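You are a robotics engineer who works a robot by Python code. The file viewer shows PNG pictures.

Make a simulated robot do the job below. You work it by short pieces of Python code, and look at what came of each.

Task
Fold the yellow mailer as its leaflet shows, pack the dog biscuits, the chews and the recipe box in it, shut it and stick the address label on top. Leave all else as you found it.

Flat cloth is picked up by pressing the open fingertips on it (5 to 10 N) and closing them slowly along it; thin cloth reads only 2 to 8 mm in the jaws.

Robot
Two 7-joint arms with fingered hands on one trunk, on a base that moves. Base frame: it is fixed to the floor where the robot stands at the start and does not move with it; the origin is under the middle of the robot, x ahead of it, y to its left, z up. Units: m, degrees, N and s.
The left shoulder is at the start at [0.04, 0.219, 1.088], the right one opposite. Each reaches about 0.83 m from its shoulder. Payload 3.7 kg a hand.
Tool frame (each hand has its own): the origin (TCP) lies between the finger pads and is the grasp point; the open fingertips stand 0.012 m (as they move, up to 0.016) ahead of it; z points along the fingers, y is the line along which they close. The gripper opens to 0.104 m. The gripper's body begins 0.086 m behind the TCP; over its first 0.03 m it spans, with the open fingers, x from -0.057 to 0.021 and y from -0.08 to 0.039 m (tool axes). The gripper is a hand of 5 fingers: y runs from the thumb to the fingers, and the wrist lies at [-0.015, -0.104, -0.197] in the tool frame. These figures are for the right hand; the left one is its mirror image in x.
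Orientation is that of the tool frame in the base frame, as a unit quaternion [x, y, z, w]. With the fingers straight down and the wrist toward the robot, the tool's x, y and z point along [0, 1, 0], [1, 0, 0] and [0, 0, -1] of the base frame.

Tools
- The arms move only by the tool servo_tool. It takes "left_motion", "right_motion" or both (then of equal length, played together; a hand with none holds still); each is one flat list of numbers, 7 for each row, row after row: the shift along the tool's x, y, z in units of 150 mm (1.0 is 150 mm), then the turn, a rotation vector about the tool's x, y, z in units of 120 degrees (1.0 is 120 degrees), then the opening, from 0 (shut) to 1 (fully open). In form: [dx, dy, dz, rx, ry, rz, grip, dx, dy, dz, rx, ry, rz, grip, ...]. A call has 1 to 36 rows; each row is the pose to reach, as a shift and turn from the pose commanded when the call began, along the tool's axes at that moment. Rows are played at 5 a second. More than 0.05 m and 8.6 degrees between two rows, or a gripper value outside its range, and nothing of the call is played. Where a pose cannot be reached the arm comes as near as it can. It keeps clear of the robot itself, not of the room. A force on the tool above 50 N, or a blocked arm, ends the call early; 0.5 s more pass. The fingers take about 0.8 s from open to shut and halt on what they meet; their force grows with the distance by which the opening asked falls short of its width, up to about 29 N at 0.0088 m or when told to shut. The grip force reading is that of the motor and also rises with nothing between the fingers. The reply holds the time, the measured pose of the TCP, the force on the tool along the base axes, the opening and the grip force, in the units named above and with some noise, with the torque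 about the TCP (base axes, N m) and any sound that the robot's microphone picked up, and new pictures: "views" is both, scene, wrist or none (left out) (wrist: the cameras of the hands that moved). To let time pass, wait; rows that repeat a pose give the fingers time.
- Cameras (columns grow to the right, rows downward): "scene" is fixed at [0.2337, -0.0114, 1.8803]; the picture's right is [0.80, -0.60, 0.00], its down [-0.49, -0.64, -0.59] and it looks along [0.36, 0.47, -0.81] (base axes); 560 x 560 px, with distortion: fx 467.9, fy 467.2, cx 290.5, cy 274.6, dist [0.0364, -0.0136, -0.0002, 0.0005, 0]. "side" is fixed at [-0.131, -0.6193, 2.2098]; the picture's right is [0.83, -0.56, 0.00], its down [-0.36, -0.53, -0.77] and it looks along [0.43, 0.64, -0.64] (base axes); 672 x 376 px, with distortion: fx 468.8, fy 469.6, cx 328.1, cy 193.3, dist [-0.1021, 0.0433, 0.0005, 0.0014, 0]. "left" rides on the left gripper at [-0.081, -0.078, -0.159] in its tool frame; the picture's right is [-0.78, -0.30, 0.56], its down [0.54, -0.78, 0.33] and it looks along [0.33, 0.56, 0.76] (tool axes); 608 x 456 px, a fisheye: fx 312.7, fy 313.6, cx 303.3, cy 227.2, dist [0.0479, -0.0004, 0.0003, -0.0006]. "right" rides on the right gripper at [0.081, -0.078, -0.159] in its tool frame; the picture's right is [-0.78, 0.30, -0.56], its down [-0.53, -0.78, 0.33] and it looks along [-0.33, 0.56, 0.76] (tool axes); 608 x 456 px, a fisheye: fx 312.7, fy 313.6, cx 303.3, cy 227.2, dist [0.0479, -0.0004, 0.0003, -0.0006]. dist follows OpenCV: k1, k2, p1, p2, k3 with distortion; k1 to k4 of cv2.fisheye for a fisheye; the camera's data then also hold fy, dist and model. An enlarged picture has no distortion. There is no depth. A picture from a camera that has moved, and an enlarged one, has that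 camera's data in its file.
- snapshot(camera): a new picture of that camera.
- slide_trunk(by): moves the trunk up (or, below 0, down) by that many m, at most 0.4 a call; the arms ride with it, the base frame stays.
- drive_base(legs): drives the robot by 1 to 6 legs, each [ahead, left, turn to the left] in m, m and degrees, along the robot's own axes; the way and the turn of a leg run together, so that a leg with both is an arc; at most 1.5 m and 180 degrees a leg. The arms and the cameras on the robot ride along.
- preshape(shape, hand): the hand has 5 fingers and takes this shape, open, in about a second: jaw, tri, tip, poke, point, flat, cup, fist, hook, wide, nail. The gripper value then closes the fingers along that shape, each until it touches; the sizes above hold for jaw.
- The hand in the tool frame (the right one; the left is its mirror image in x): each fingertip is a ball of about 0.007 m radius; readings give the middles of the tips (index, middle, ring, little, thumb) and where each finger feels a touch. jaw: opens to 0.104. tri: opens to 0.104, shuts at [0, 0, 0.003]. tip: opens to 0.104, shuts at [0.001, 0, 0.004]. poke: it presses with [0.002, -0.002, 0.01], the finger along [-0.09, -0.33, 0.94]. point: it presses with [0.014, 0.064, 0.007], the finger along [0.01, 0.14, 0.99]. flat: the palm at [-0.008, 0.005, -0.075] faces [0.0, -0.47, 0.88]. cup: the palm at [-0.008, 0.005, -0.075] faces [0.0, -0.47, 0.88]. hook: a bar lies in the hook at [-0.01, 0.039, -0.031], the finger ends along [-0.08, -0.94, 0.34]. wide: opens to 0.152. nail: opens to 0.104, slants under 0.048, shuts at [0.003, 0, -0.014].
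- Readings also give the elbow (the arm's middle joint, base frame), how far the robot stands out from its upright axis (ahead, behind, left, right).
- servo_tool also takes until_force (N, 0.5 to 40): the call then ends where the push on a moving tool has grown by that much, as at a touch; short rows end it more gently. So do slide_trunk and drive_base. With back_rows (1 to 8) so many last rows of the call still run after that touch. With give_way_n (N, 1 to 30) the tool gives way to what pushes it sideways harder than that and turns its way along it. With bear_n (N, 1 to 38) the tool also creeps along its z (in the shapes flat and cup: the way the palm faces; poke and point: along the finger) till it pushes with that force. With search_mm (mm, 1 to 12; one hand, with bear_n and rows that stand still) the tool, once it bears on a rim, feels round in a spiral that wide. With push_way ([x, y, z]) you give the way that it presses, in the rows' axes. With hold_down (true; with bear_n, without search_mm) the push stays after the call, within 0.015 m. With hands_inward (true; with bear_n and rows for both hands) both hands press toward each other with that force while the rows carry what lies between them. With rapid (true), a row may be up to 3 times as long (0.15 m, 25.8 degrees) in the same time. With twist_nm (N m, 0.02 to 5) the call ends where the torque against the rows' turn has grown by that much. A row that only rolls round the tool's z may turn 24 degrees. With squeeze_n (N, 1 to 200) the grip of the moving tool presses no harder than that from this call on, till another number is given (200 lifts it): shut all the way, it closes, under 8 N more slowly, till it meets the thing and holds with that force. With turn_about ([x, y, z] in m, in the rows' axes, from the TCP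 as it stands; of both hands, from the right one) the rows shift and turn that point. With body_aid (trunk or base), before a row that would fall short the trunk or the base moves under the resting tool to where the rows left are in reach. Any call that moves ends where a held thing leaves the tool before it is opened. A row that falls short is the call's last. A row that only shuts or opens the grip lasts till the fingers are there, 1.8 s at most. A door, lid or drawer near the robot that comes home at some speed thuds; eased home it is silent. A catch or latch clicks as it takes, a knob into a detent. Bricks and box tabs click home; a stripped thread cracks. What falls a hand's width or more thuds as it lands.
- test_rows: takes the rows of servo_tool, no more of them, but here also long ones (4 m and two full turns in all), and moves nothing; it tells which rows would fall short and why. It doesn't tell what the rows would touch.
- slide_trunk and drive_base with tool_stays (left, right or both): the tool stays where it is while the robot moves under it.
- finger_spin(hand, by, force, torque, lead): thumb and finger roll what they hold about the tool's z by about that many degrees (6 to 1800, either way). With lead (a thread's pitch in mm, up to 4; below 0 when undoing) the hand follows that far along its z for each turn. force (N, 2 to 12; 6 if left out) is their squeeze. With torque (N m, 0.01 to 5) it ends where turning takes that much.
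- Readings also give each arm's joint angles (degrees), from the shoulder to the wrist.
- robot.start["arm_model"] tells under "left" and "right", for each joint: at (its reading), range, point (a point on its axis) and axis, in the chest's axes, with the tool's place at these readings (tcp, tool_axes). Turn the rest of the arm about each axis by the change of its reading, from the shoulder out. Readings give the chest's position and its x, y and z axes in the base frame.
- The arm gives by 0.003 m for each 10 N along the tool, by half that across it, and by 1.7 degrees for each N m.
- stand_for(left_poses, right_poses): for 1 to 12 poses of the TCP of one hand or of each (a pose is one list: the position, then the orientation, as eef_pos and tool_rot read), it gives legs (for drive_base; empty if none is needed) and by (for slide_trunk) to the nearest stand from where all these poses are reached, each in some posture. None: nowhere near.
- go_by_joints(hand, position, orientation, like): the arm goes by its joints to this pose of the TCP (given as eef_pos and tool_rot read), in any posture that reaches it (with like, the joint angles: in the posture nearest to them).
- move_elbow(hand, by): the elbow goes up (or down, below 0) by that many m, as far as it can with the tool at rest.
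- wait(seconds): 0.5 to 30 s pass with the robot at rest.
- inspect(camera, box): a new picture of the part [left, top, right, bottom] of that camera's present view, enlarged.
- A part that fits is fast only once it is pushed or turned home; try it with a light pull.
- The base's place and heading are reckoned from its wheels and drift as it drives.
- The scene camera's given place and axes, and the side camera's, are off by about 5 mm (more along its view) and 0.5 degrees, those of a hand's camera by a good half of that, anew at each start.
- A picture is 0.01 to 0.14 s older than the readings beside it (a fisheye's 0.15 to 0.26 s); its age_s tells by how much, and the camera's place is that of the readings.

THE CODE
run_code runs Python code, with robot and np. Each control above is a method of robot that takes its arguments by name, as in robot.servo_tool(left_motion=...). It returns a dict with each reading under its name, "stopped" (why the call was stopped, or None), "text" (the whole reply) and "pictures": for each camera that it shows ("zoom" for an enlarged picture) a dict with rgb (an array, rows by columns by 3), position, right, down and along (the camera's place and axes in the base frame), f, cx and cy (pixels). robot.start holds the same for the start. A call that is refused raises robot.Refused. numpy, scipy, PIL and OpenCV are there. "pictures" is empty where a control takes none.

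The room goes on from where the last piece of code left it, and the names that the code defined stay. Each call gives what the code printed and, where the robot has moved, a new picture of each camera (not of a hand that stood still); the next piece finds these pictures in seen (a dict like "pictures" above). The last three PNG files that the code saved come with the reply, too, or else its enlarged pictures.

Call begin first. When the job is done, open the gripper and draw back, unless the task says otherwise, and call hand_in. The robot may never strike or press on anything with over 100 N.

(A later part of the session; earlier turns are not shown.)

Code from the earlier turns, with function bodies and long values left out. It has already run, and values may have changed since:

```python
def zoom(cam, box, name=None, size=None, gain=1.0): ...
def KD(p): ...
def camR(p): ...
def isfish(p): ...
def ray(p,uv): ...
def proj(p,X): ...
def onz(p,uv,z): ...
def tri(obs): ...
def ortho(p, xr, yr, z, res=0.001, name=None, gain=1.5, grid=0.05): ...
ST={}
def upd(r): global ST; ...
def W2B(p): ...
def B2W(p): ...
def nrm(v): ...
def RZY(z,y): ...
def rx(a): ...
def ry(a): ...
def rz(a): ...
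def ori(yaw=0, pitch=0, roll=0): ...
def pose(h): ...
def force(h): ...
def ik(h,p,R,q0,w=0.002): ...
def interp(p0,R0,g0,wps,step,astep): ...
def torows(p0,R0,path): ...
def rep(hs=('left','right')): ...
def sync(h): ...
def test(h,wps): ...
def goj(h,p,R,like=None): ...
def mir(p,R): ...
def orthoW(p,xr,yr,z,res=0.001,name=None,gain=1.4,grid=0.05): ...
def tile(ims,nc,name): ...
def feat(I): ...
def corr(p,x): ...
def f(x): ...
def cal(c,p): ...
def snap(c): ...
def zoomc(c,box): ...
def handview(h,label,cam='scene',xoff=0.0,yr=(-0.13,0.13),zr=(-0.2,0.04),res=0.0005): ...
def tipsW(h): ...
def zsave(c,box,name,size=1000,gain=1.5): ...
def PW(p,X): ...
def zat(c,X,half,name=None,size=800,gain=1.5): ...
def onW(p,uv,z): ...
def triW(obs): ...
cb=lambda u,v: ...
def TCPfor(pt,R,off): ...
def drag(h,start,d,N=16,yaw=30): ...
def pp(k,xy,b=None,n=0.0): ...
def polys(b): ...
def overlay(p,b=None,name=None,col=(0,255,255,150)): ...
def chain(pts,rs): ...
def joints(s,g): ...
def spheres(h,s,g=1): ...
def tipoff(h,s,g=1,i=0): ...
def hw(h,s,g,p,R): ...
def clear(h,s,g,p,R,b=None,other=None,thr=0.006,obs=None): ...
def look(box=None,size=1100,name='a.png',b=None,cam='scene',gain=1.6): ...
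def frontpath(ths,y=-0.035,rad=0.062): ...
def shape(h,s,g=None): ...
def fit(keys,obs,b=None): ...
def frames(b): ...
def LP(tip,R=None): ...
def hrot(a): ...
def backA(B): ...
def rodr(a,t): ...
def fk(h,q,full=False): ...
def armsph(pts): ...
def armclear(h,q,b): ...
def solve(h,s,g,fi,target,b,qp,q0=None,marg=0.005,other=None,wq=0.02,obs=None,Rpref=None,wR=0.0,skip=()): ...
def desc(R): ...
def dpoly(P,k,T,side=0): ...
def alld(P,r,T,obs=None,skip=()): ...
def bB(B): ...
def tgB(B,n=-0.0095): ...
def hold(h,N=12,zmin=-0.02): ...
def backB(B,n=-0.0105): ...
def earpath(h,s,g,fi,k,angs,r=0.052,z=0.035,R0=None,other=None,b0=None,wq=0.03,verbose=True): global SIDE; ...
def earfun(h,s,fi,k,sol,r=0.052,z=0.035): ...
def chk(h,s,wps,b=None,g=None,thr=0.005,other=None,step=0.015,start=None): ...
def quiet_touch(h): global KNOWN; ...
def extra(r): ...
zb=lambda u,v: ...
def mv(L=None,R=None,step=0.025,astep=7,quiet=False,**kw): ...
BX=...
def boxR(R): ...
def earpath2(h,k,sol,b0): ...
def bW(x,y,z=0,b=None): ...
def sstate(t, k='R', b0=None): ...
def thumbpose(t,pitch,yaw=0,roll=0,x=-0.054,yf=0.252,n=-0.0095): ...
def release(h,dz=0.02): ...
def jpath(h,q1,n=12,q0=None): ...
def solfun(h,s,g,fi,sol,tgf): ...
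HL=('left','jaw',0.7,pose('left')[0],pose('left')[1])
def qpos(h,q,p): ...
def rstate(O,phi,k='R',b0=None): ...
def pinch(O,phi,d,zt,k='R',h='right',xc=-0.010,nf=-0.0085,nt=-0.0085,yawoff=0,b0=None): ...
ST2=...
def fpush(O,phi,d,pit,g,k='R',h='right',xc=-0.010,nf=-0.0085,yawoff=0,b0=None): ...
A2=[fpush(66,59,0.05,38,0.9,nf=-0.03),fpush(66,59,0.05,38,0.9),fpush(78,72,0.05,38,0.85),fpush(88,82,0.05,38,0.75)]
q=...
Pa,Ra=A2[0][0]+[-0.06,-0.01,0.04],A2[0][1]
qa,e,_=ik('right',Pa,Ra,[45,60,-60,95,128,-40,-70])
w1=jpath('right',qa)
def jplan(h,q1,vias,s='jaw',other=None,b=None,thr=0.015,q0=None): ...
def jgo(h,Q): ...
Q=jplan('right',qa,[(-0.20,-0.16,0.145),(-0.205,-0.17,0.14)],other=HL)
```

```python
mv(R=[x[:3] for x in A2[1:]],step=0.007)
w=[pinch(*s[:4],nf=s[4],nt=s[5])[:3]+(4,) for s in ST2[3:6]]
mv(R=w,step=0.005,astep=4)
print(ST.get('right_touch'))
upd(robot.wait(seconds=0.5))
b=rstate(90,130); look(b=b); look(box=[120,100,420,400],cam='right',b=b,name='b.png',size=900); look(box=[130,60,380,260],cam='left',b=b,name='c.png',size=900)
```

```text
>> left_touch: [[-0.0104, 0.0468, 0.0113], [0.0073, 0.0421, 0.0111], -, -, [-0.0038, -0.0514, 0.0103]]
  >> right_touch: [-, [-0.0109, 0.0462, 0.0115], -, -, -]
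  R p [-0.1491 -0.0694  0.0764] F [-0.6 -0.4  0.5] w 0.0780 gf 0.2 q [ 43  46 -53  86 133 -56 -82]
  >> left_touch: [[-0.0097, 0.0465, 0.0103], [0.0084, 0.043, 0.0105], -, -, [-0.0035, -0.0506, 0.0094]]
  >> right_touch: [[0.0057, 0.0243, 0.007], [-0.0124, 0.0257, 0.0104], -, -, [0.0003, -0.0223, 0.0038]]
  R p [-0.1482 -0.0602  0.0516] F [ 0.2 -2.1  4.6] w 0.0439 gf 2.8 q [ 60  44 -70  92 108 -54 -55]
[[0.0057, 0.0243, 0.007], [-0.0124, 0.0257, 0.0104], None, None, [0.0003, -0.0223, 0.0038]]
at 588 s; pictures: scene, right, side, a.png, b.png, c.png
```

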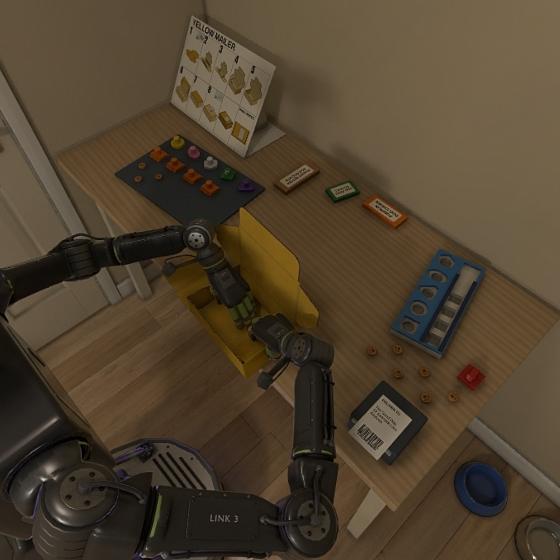

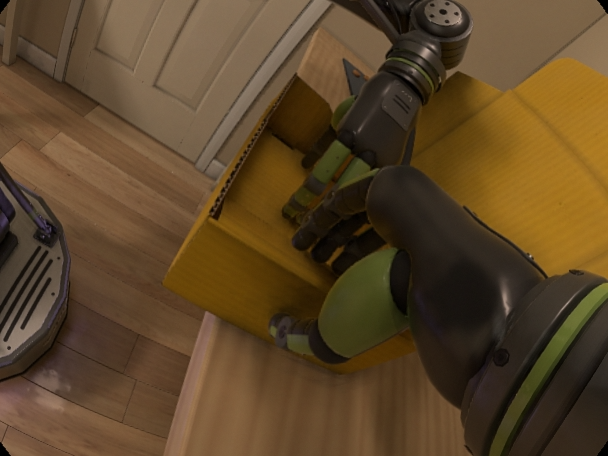

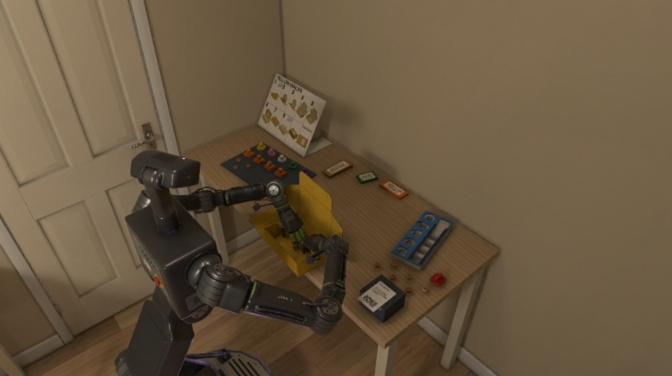

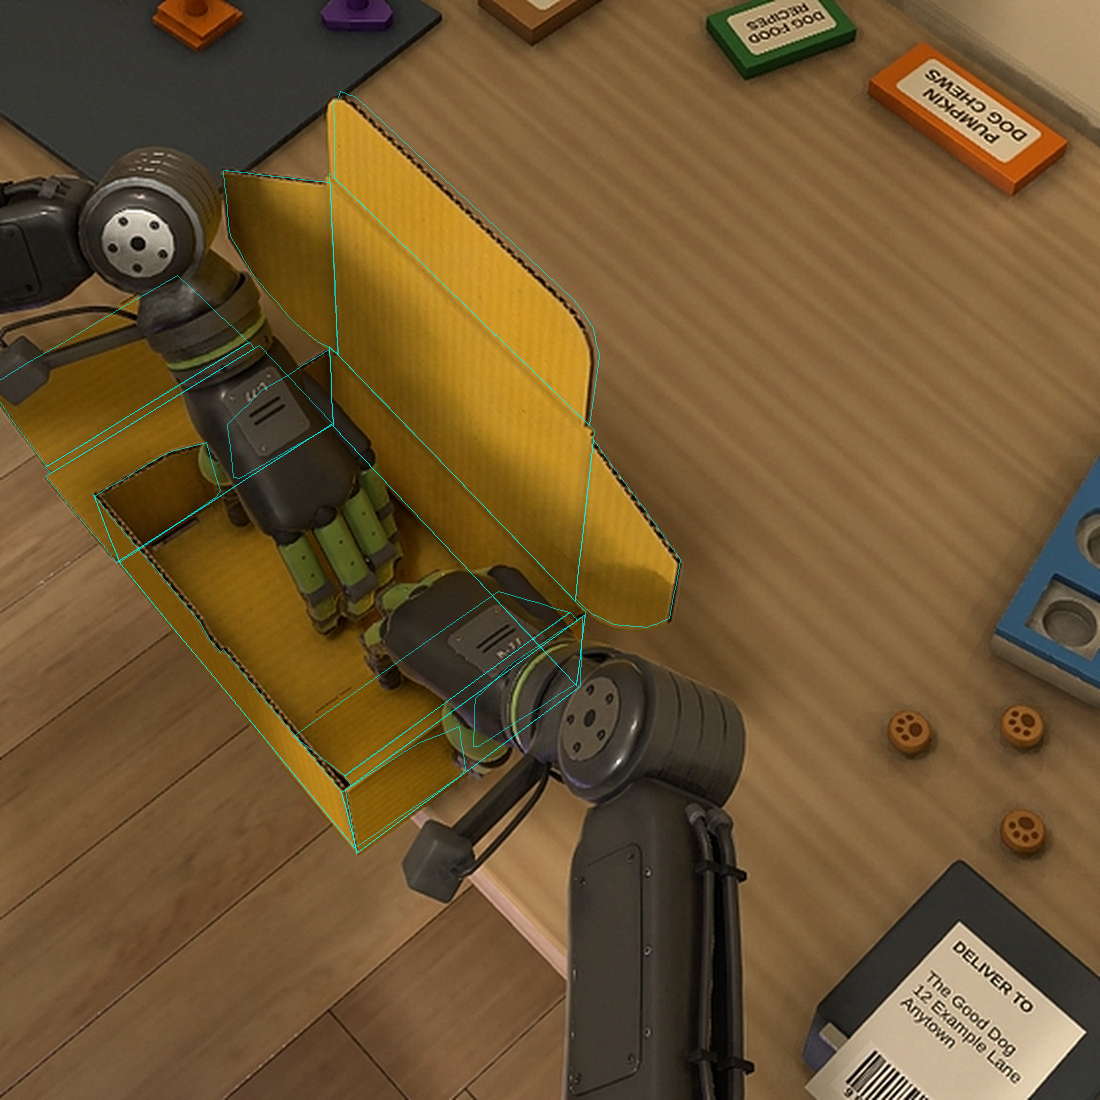

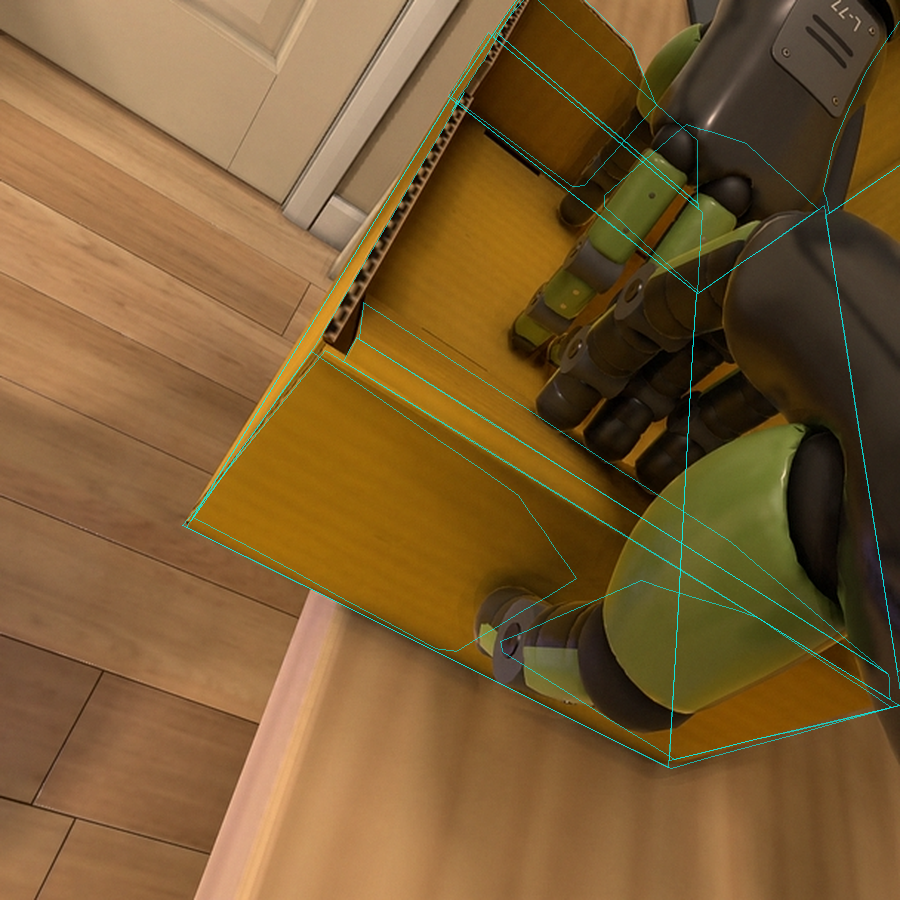

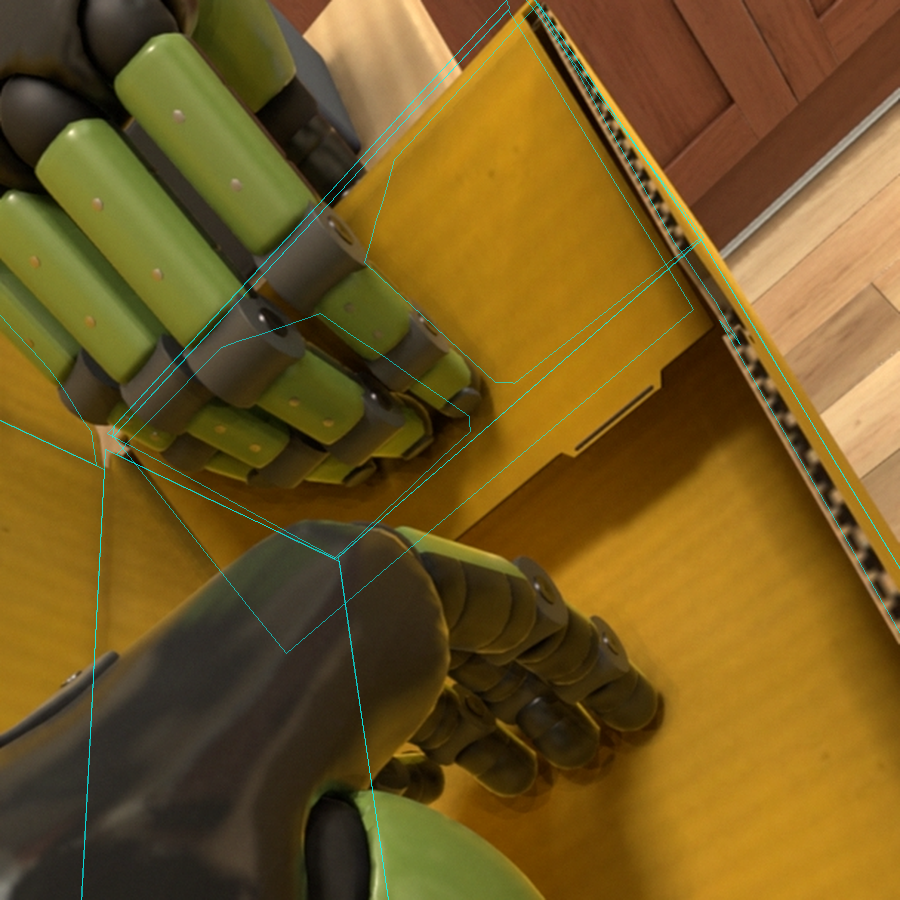

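```python
w=[pinch(90,140,0.052,0.036,nt=-0.010)[:3]+(3,),pinch(90,150,0.053,0.034,nt=-0.010)[:3]+(3,),pinch(90,162,0.054,0.03,nt=-0.010)[:3]+(4,)]
mv(R=w,step=0.005,astep=4)
upd(robot.wait(seconds=0.5)); rep()
b=rstate(90,162); look(box=[120,100,420,400],cam='right',b=b,name='b.png',size=900); look(box=[130,60,380,260],cam='left',b=b,name='c.png',size=900)
```

```text
  >> left_touch: [[-0.0108, 0.0463, 0.0107], [0.0082, 0.0428, 0.0108], -, -, [-0.0041, -0.0511, 0.0109]]
  >> right_touch: [[0.006, 0.014, 0.0046], [-0.0109, 0.0137, 0.0051], -, -, [0.0001, -0.0109, 0.0016]]
  R p [-0.1483 -0.0691  0.0372] F [-1.2 -0.4  3.9] w 0.0273 gf 11.2 q [ 67  41 -78  92  97 -59 -44]
  L p [-0.1352  0.0863  0.0132] F [-0.3  0.  18.4] w 0.0709 gf 0.9 q [ 49  24 -49  81  80 -79 -55]
  R p [-0.1482 -0.069   0.0376] F [-0.5  0.4  4.1] w 0.0259 gf 5.4 q [ 67  41 -78  92  97 -59 -44]
at 590 s; pictures: scene, right, side, b.png, c.png
```

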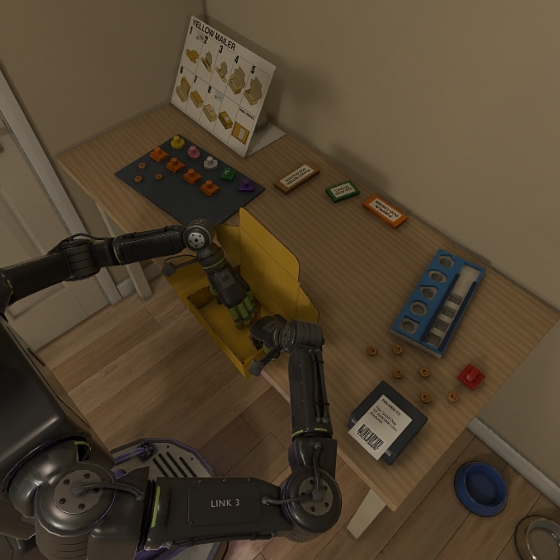

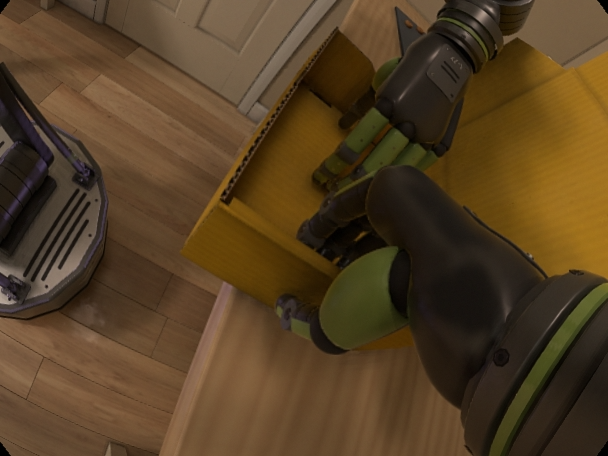

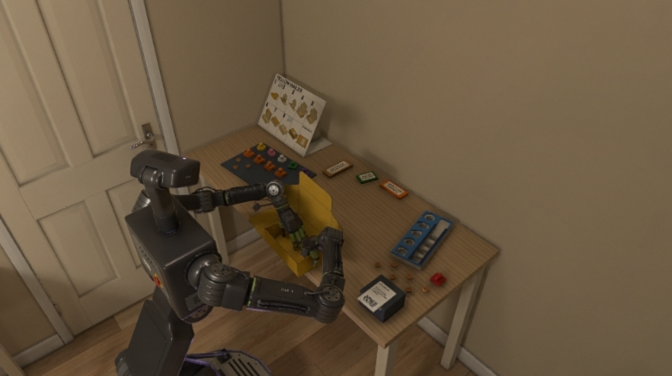

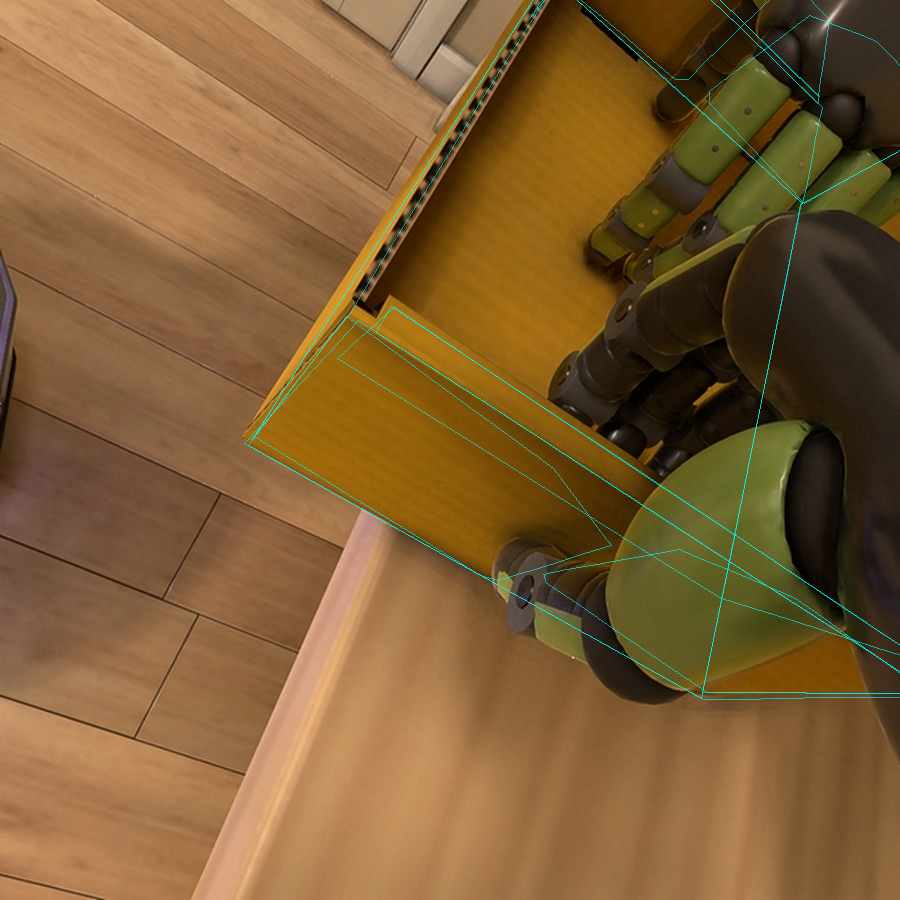

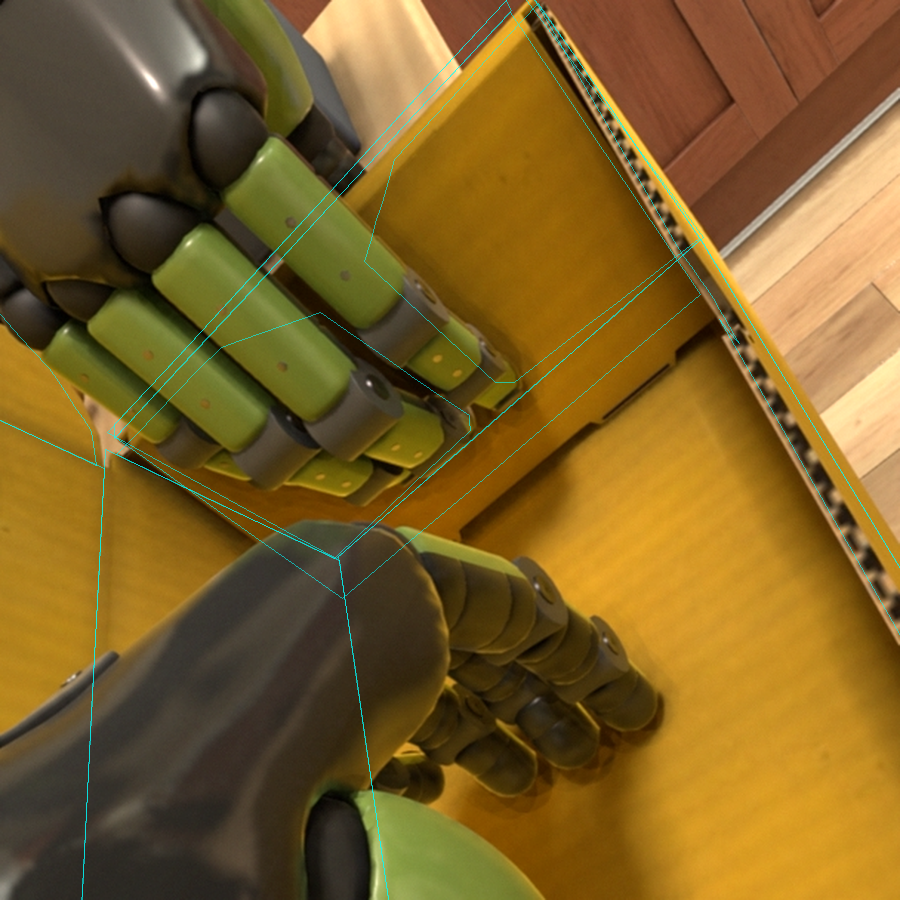

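```python
for phi,zt in ((168,0.028),(174,0.027),(180,0.026)):
    P,R,g,b,pit,L=pinch(90,phi,0.055,zt,nt=-0.010)
    r=mv(R=[(P,R,g,3),(None,None,None,2)],step=0.005,astep=4); print(g,pit)
look(box=[130,60,380,260],cam='left',b=b,name='c.png',size=900)
```

```text
>> left_touch: [[-0.0095, 0.0466, 0.0105], [0.0082, 0.044, 0.0106], -, -, [-0.0046, -0.0509, 0.0101]]
  >> right_touch: [[0.0056, 0.0142, 0.0054], [-0.0111, 0.0137, 0.005], [-0.027, 0.0131, 0.0019], -, [0.0003, -0.0107, 0.002]]
  R p [-0.1485 -0.069   0.0368] F [-0.7  2.2  8.8] w 0.0243 gf 15.7 q [ 68  40 -79  92  96 -60 -42]
0.19299668476232734 -2.4520345667810894
  >> left_touch: [[-0.0103, 0.0474, 0.0115], [0.0076, 0.0438, 0.0106], -, -, [-0.0035, -0.0503, 0.01]]
  >> right_touch: [[0.0065, 0.0138, 0.0037], [-0.0121, 0.0147, 0.0075], [-0.0269, 0.0123, 0.001], -, [-0.0001, -0.0099, 0.0004]]
  R p [-0.1491 -0.0711  0.0365] F [1.1 3.8 9.5] w 0.0220 gf 25.6 q [ 68  40 -79  92  94 -60 -41]
0.1394217334371463 -4.374080325891051
  >> left_touch: [[-0.01, 0.0484, 0.0116], [0.0084, 0.0444, 0.0107], -, -, [-0.0041, -0.0501, 0.0099]]
  >> right_touch: [[0.0065, 0.0137, 0.0036], [-0.0129, 0.0148, 0.0074], [-0.0272, 0.0121, 0.0009], -, [-0.0005, -0.0104, 0.0009]]
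  R p [-0.149  -0.0713  0.0367] F [-1.1  7.9 11.1] w 0.0220 gf 29.2 q [ 69  40 -80  92  94 -61 -40]
0.08416800694682453 -5.826342029555843
at 594 s; pictures: scene, right, side, c.png
```

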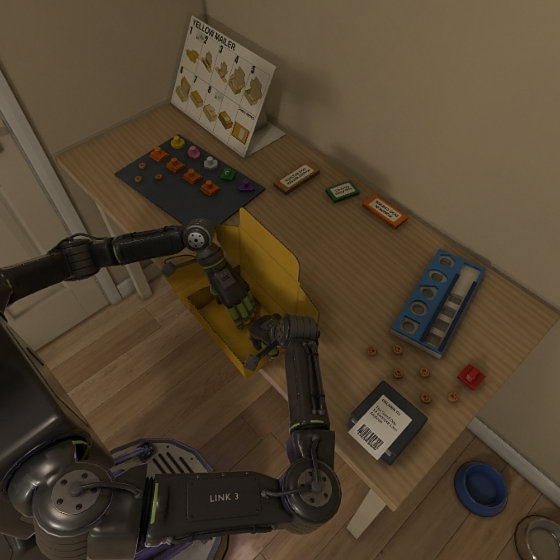

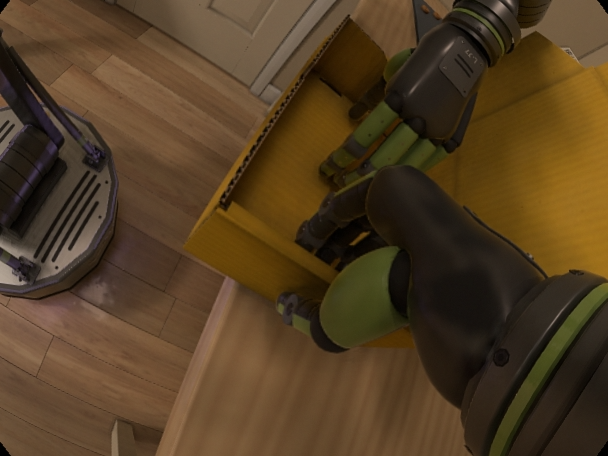

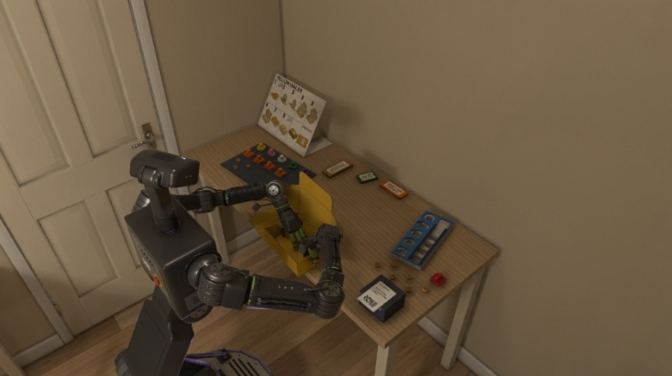

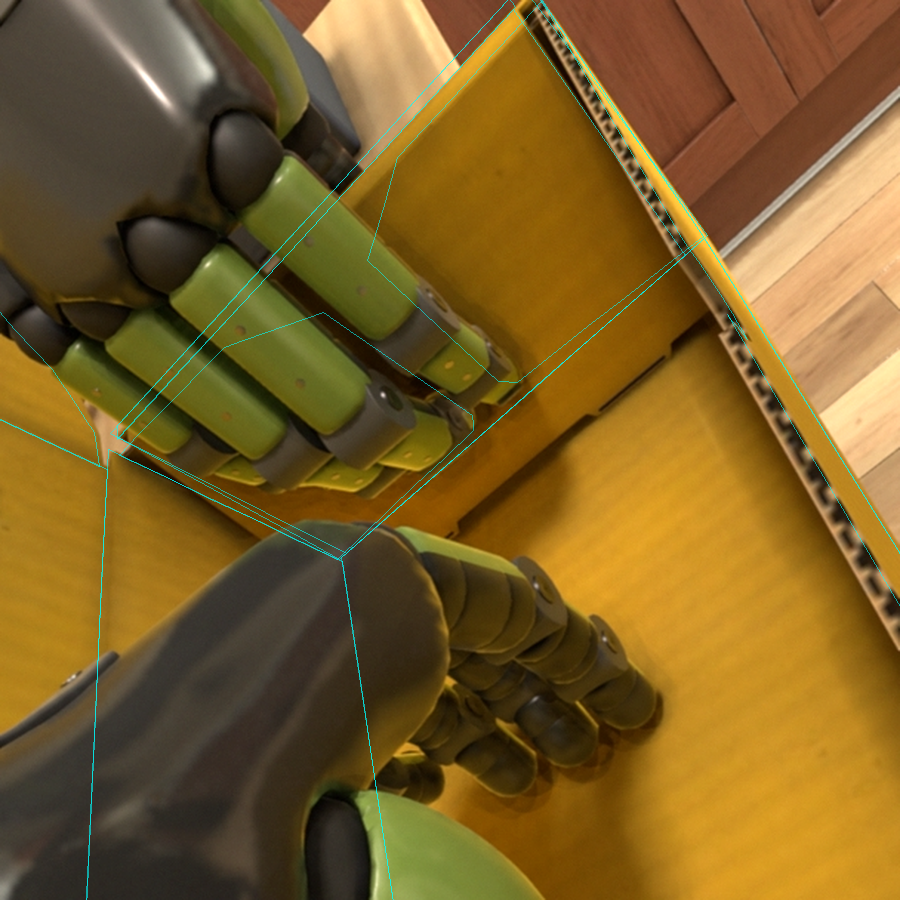

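```python
P,R,g,b,pit,L=pinch(90,164,0.054,0.03,nt=-0.010)
r=mv(R=[(P,R,g,3),(None,None,None,2)],step=0.005,astep=4); upd(robot.wait(seconds=0.5)); rep()
pa=zsave('left',[270,130,350,190],'a.png',1000,1.8); pb=zsave('right',[195,175,275,245],'b.png',1000,1.8); pc=zsave('left',[240,40,320,110],'c.png',1000,1.8)
```

```text
>> left_touch: [[-0.0097, 0.0469, 0.0112], [0.0076, 0.0432, 0.0111], -, -, [-0.0043, -0.0506, 0.0099]]
  >> right_touch: [[0.0059, 0.0146, 0.0048], [-0.0112, 0.014, 0.0051], [-0.0279, 0.0128, 0.0021], -, [-0.0003, -0.0099, 0.0026]]
  R p [-0.1489 -0.0708  0.0358] F [ 0.2 -1.8  1.1] w 0.0250 gf 6.8 q [ 67  41 -78  92  96 -59 -43]
  L p [-0.1352  0.0862  0.0132] F [-1.1 -0.3 18.6] w 0.0709 gf 0.5 q [ 49  24 -49  81  80 -79 -55]
  R p [-0.1489 -0.0705  0.0362] F [-0.1 -1.3  1.1] w 0.0236 gf 3.5 q [ 67  41 -78  92  96 -59 -43]
at 596 s; pictures: scene, right, side, a.png, b.png, c.png
```

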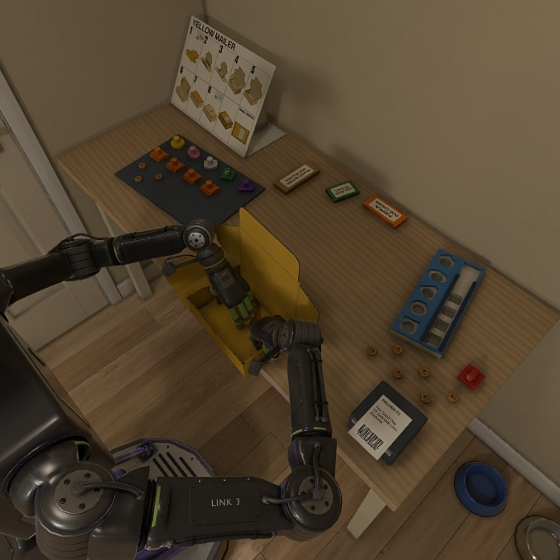

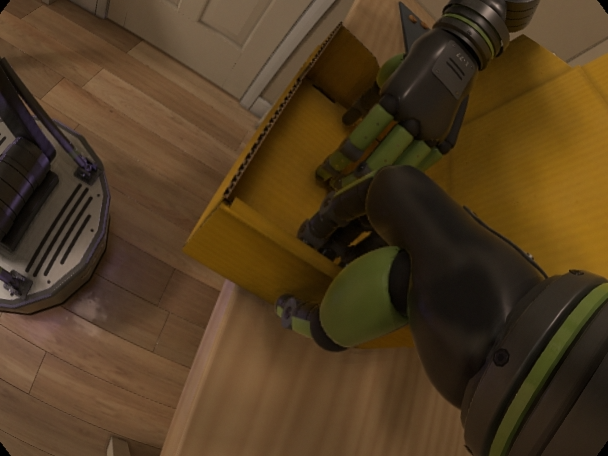

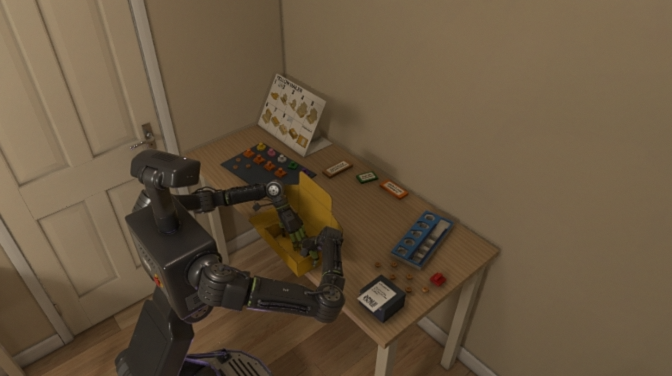

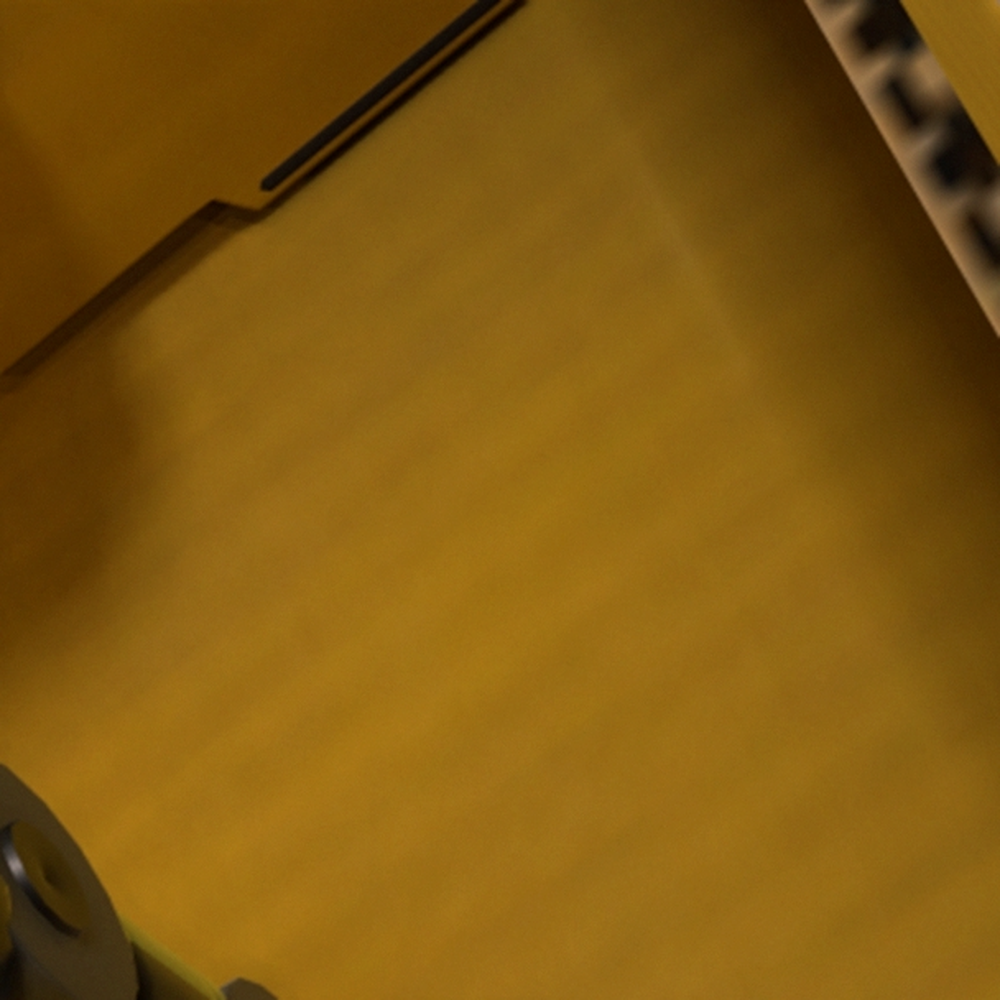

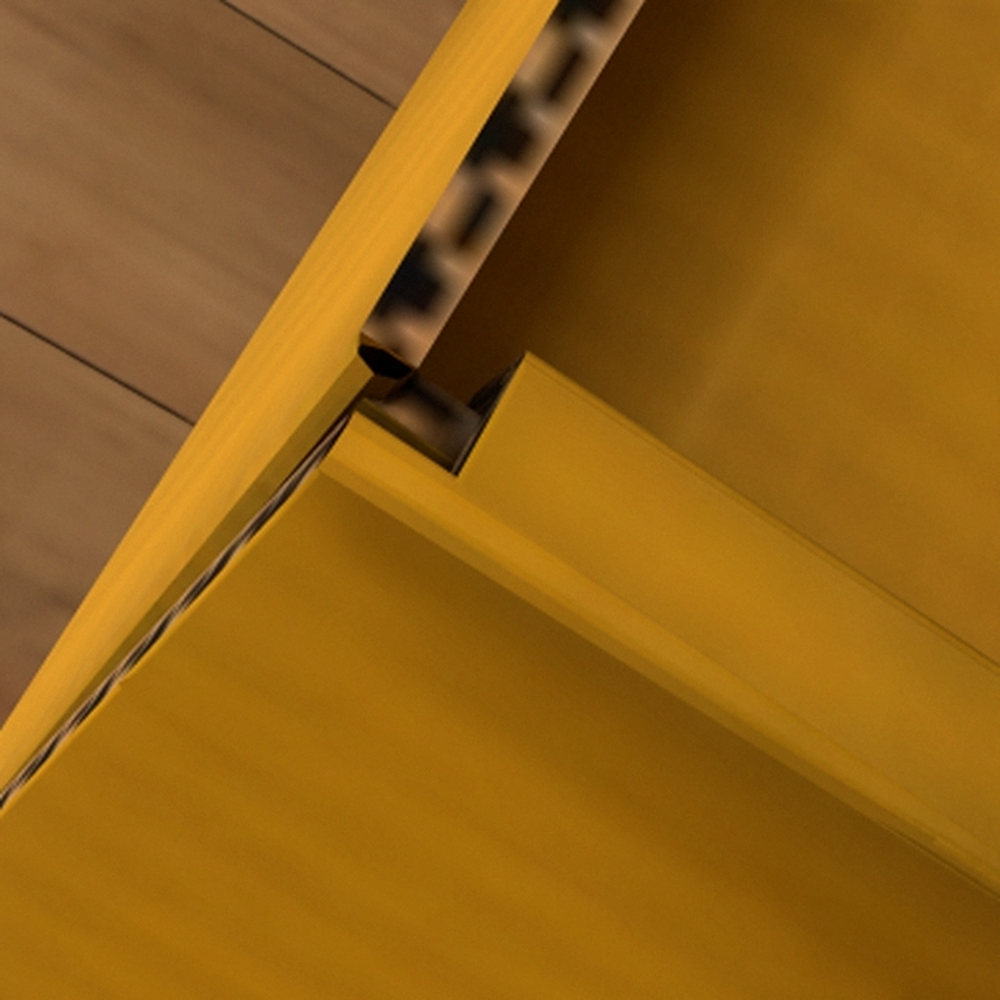

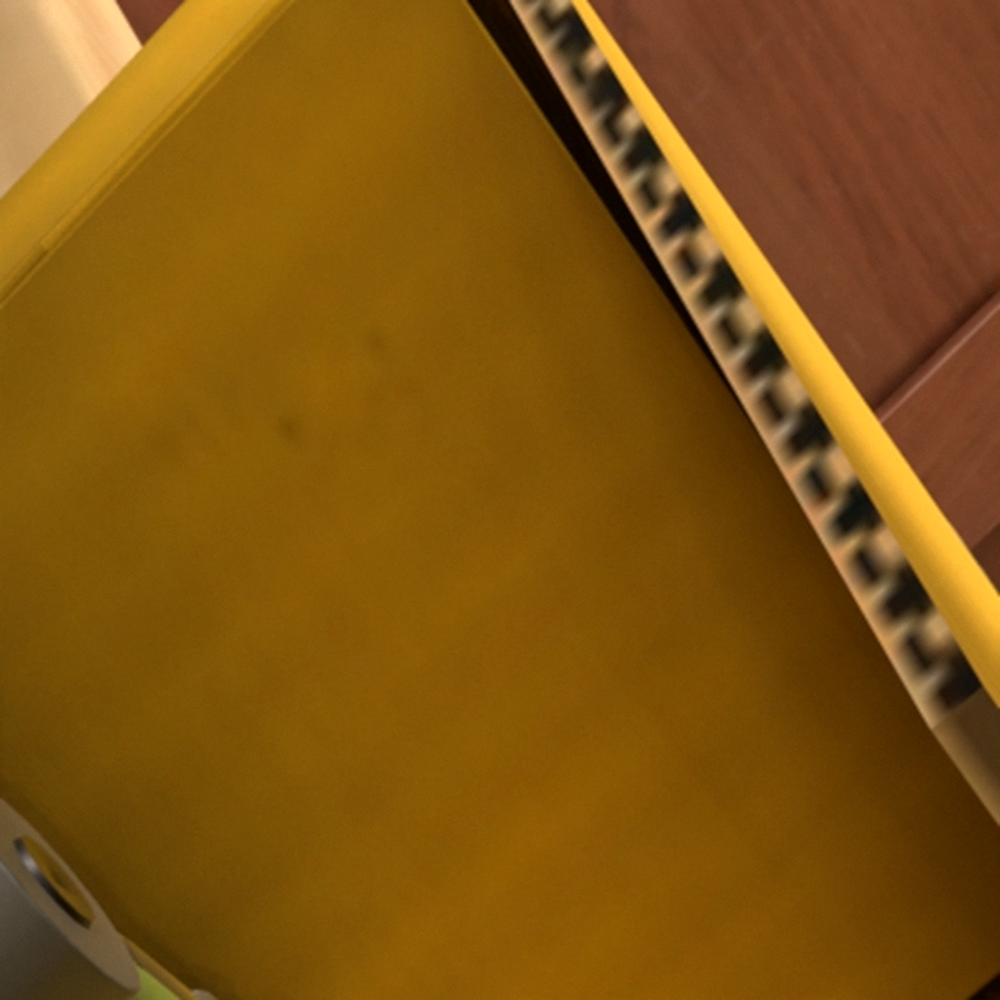

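```python
def wallpose(yb,z,pit,xc=-0.010,k='R',b=None):
    b=b or BX; sy=1 if k=='L' else -1
    p=bW(xc,sy*yb,0,b); p[2]=z; return p,ori(b['yaw']-sy*90,pit)
def inbox(p,b=None):
    R,t=frames(b or BX)['base']; return (np.array(p)-t)@R
print(inbox(pose('right')[0]), inbox(tipsW('right')).round(4))
P,R=wallpose(0.1045,0.026,-7); print(clear('right','jaw',0.29,P,R,rstate(91,162),other=HL,thr=0.008))
mv(R=[(None,None,0.30,2),(P,R,0.30,5)],step=0.004,astep=3)
print(inbox(tipsW('right')).round(4))
r=mv(R=[(*wallpose(0.1065,0.0265,-4),0.18,3),(*wallpose(0.1095,0.028,2),0.05,4),(*wallpose(0.112,0.029,7),0.0,4),(None,None,None,2)],step=0.004,astep=3)
print(inbox(tipsW('right')).round(4))
look(box=[130,60,380,260],cam='left',b=rstate(90,180),name='c.png',size=900)
```

```text
[-0.01   -0.108   0.0342] [[-0.0161 -0.0887  0.0294]
 [ 0.0009 -0.0883  0.0305]
 [ 0.0182 -0.0895  0.0338]
 [ 0.0315 -0.0885  0.0464]
 [-0.0096 -0.1252  0.0313]]
[('IR', 'midT', -1), ('EFR', 'thbT', 0), ('IR', 'idxT', 0), ('OR', 'thbT', 2), ('IR', 'ringT', 2), ('EFR', 'thb', 4), ('OR', 'thb', 5), ('SR', 'thb', 5), ('OTHER mid', 'mid', 28)]
  >> left_touch: [[-0.0099, 0.0469, 0.0116], [0.0078, 0.043, 0.0111], -, -, [-0.0042, -0.051, 0.0101]]
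  >> right_touch: [[0.0052, 0.016, 0.0067], [-0.011, 0.0149, 0.005], -, -, [-0.0002, -0.0147, 0.0013]]
  R p [-0.1481 -0.0678  0.0263] F [0.7 0.  0. ] w 0.0309 gf 0.1 q [ 69  38 -81  92  91 -62 -38]
[[-0.0157 -0.0841  0.0171]
 [ 0.0016 -0.0845  0.0194]
 [ 0.019  -0.0837  0.0209]
 [ 0.0325 -0.0824  0.0335]
 [-0.0094 -0.1259  0.0246]]
  >> left_touch: [[-0.01, 0.0458, 0.0107], [0.0084, 0.043, 0.0114], -, -, [-0.004, -0.0517, 0.0098]]
  >> right_touch: [[0.0048, 0.007, 0.0031], [-0.0108, 0.0067, 0.0019], [-0.0263, 0.0075, -0.0011], [-0.0433, 0.0078, -0.0127], [0.0001, -0.0035, 0.0004]]
  R p [-0.1515 -0.0746  0.0262] F [ 0.4 -1.1 -4.9] w 0.0109 gf 28.9 q [ 62  44 -75  91 104 -55 -53]
[[-0.0168 -0.1005  0.0227]
 [-0.0017 -0.1009  0.0231]
 [ 0.0152 -0.1006  0.0262]
 [ 0.0305 -0.1014  0.0373]
 [-0.0128 -0.1195  0.0223]]
at 602 s; pictures: scene, right, side, c.png
```

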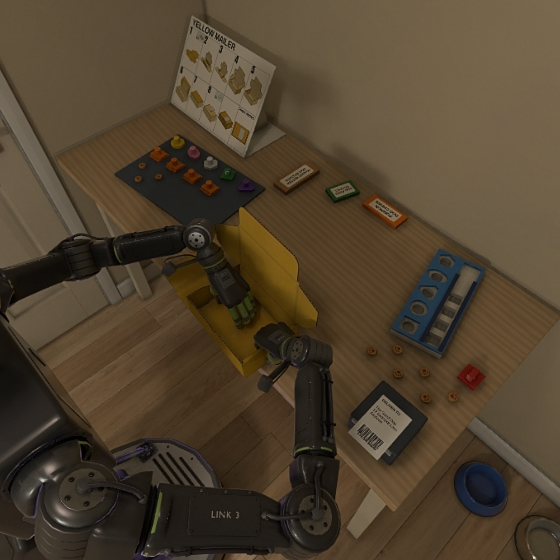

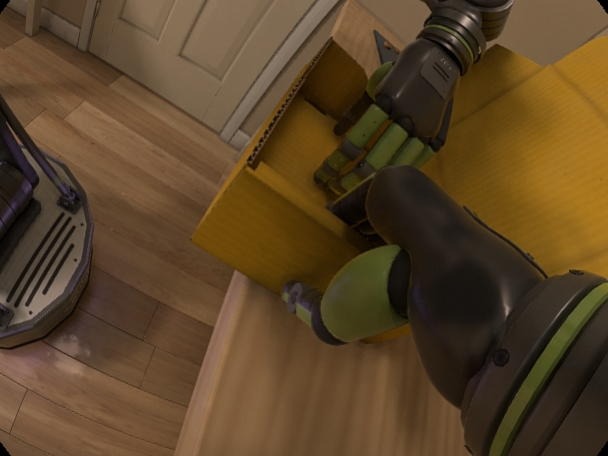

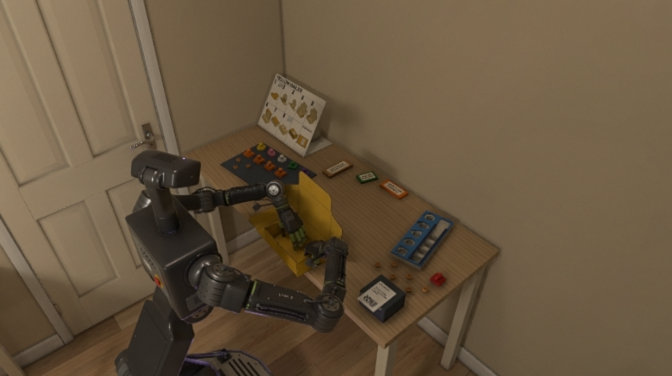

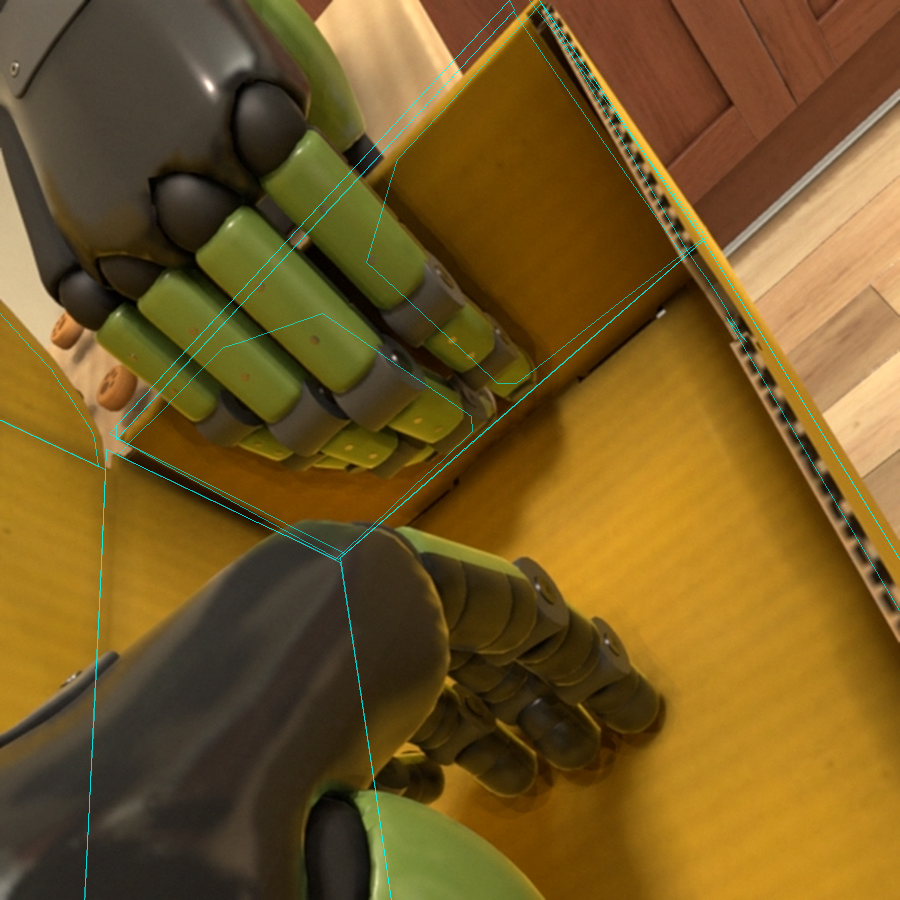

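```python
print(ST['text'])
r=mv(R=[(*wallpose(0.113,0.0255,2),0.0,3),(*wallpose(0.1135,0.023,-3),0.0,3),(None,None,None,2)],step=0.004,astep=3)
print(r['text'])
look(box=[130,60,380,260],cam='left',b=rstate(90,180),name='c.png',size=900)
```

```text
time: 601.7
left_eef_pos: [0.4892, 0.5781, 0.8632]
left_tool_rot: [1.0, 0.027, 0.002, 0.005]
left_contact_force: [-1.3, 1.8, 18.1]
left_mean force: [-1.61, 0.9, 18.64]
left_still pressing with: 18
left_ft_torque: [0.21, 0.1, -0.04]
left_gripper_width: 0.0711
left_gripper_force: 0.9
left_shape: jaw
left_fingertips: [[-0.0053, 0.0431, 0.0042], [0.0108, 0.0436, 0.003], [0.0269, 0.0442, -0.0005], [0.0424, 0.0458, -0.013], [-0.0004, -0.0456, 0.0019]]
left_touch: [[-0.01, 0.0458, 0.0107], [0.0084, 0.043, 0.0114], -, -, [-0.004, -0.0517, 0.0098]]
left_joint angles: [49.0, 24.3, -49.1, 81.5, 79.9, -78.9, -54.6]
left_elbow: [0.2437, 0.8278, 1.0144]
right_eef_pos: [0.4906, 0.4162, 0.8762]
right_tool_rot: [-0.029, 0.998, 0.06, -0.005]
right_contact_force: [0.5, -1.1, -4.9]
right_mean force: [0.73, -1.61, -4.19]
right_ft_torque: [-0.07, 0.08, 0.17]
right_gripper_width: 0.0109
right_gripper_force: 28.9
right_shape: jaw
right_fingertips: [[0.0043, 0.0116, 0.0029], [-0.0108, 0.0111, 0.0024], [-0.0276, 0.0117, -0.0008], [-0.0429, 0.0121, -0.012], [0.0005, -0.0073, 0.001]]
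right_touch: [[0.0048, 0.007, 0.0031], [-0.0108, 0.0067, 0.0019], [-0.0263, 0.0075, -0.0011], [-0.0433, 0.0078, -0.0127], [0.0001, -0.0035, 0.0004]]
right_joint angles: [62.0, 44.1, -75.2, 91.3, 104.2, -54.7, -53.2]
right_elbow: [0.3178, 0.0701, 1.0917]
right joints allow a turn about the tool's z of: [190.0, -140.0]
trunk travel left (down, up): [-0.437, 0.034]
robot x, y, heading: [0.0145, 0.4599, 7.0]
stands out: [0.559, 0.318, 0.414, 0.5]
chest position: [0.0171, 0.4601, 1.1982]
chest axes: [[0.9926, 0.1215, -0.0013], [-0.1215, 0.9926, 0.0009], [0.0014, -0.0007, 1.0]]
  >> left_touch: [[-0.0098, 0.0473, 0.0107], [0.008, 0.0431, 0.011], -, -, [-0.004, -0.0516, 0.0094]]
  >> right_touch: [[0.004, 0.0055, 0.0024], [-0.011, 0.0061, 0.0014], [-0.027, 0.0058, -0.0011], -, [0.0002, -0.003, 0.0011]]
  R p [-0.1511 -0.0748  0.0257] F [-1.9 -0.7  4.4] w 0.0109 gf 29.1 q [ 67  41 -80  92  96 -59 -43]
time: 603.4
left_eef_pos: [0.4891, 0.5783, 0.8632]
left_tool_rot: [1.0, 0.029, 0.003, 0.005]
left_contact_force: [-0.2, 0.9, 18.2]
left_mean force: [0.02, 1.05, 18.24]
left_still pressing with: 18
left_ft_torque: [0.24, 0.09, 0.0]
left_gripper_width: 0.0711
left_gripper_force: 0.8
left_shape: jaw
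left_fingertips: [[-0.0053, 0.0431, 0.0042], [0.0108, 0.0436, 0.003], [0.0269, 0.0442, -0.0005], [0.0424, 0.0458, -0.013], [-0.0004, -0.0456, 0.0019]]
left_touch: [[-0.0098, 0.0473, 0.0107], [0.008, 0.0431, 0.011], -, -, [-0.004, -0.0516, 0.0094]]
left_joint angles: [49.0, 24.2, -49.1, 81.3, 79.9, -78.8, -54.6]
left_elbow: [0.2437, 0.8278, 1.0144]
right_eef_pos: [0.491, 0.4161, 0.8757]
right_tool_rot: [-0.028, 0.999, -0.022, -0.001]
right_contact_force: [-1.8, -0.9, 4.4]
right_mean force: [-1.23, -1.44, 4.09]
right_ft_torque: [0.06, 0.0, 0.12]
right_gripper_width: 0.0109
right_gripper_force: 29.1
right_shape: jaw
right_fingertips: [[0.0033, 0.0096, 0.0027], [-0.0123, 0.0106, 0.0021], [-0.0279, 0.0109, -0.0016], [-0.0423, 0.0104, -0.0126], [-0.0005, -0.008, 0.0009]]
right_touch: [[0.004, 0.0055, 0.0024], [-0.011, 0.0061, 0.0014], [-0.027, 0.0058, -0.0011], -, [0.0002, -0.003, 0.0011]]
right_joint angles: [67.2, 40.8, -79.6, 92.0, 95.7, -59.0, -43.1]
right_elbow: [0.3378, 0.0865, 1.1039]
right joints allow a turn about the tool's z of: [190.0, -140.0]
trunk travel left (down, up): [-0.437, 0.034]
robot x, y, heading: [0.0145, 0.4599, 7.0]
stands out: [0.558, 0.318, 0.414, 0.483]
chest position: [0.0152, 0.4604, 1.1991]
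chest axes: [[0.9926, 0.1214, -0.0004], [-0.1214, 0.9926, 0.0005], [0.0004, -0.0005, 1.0]]
at 603 s; pictures: scene, right, side, c.png
```

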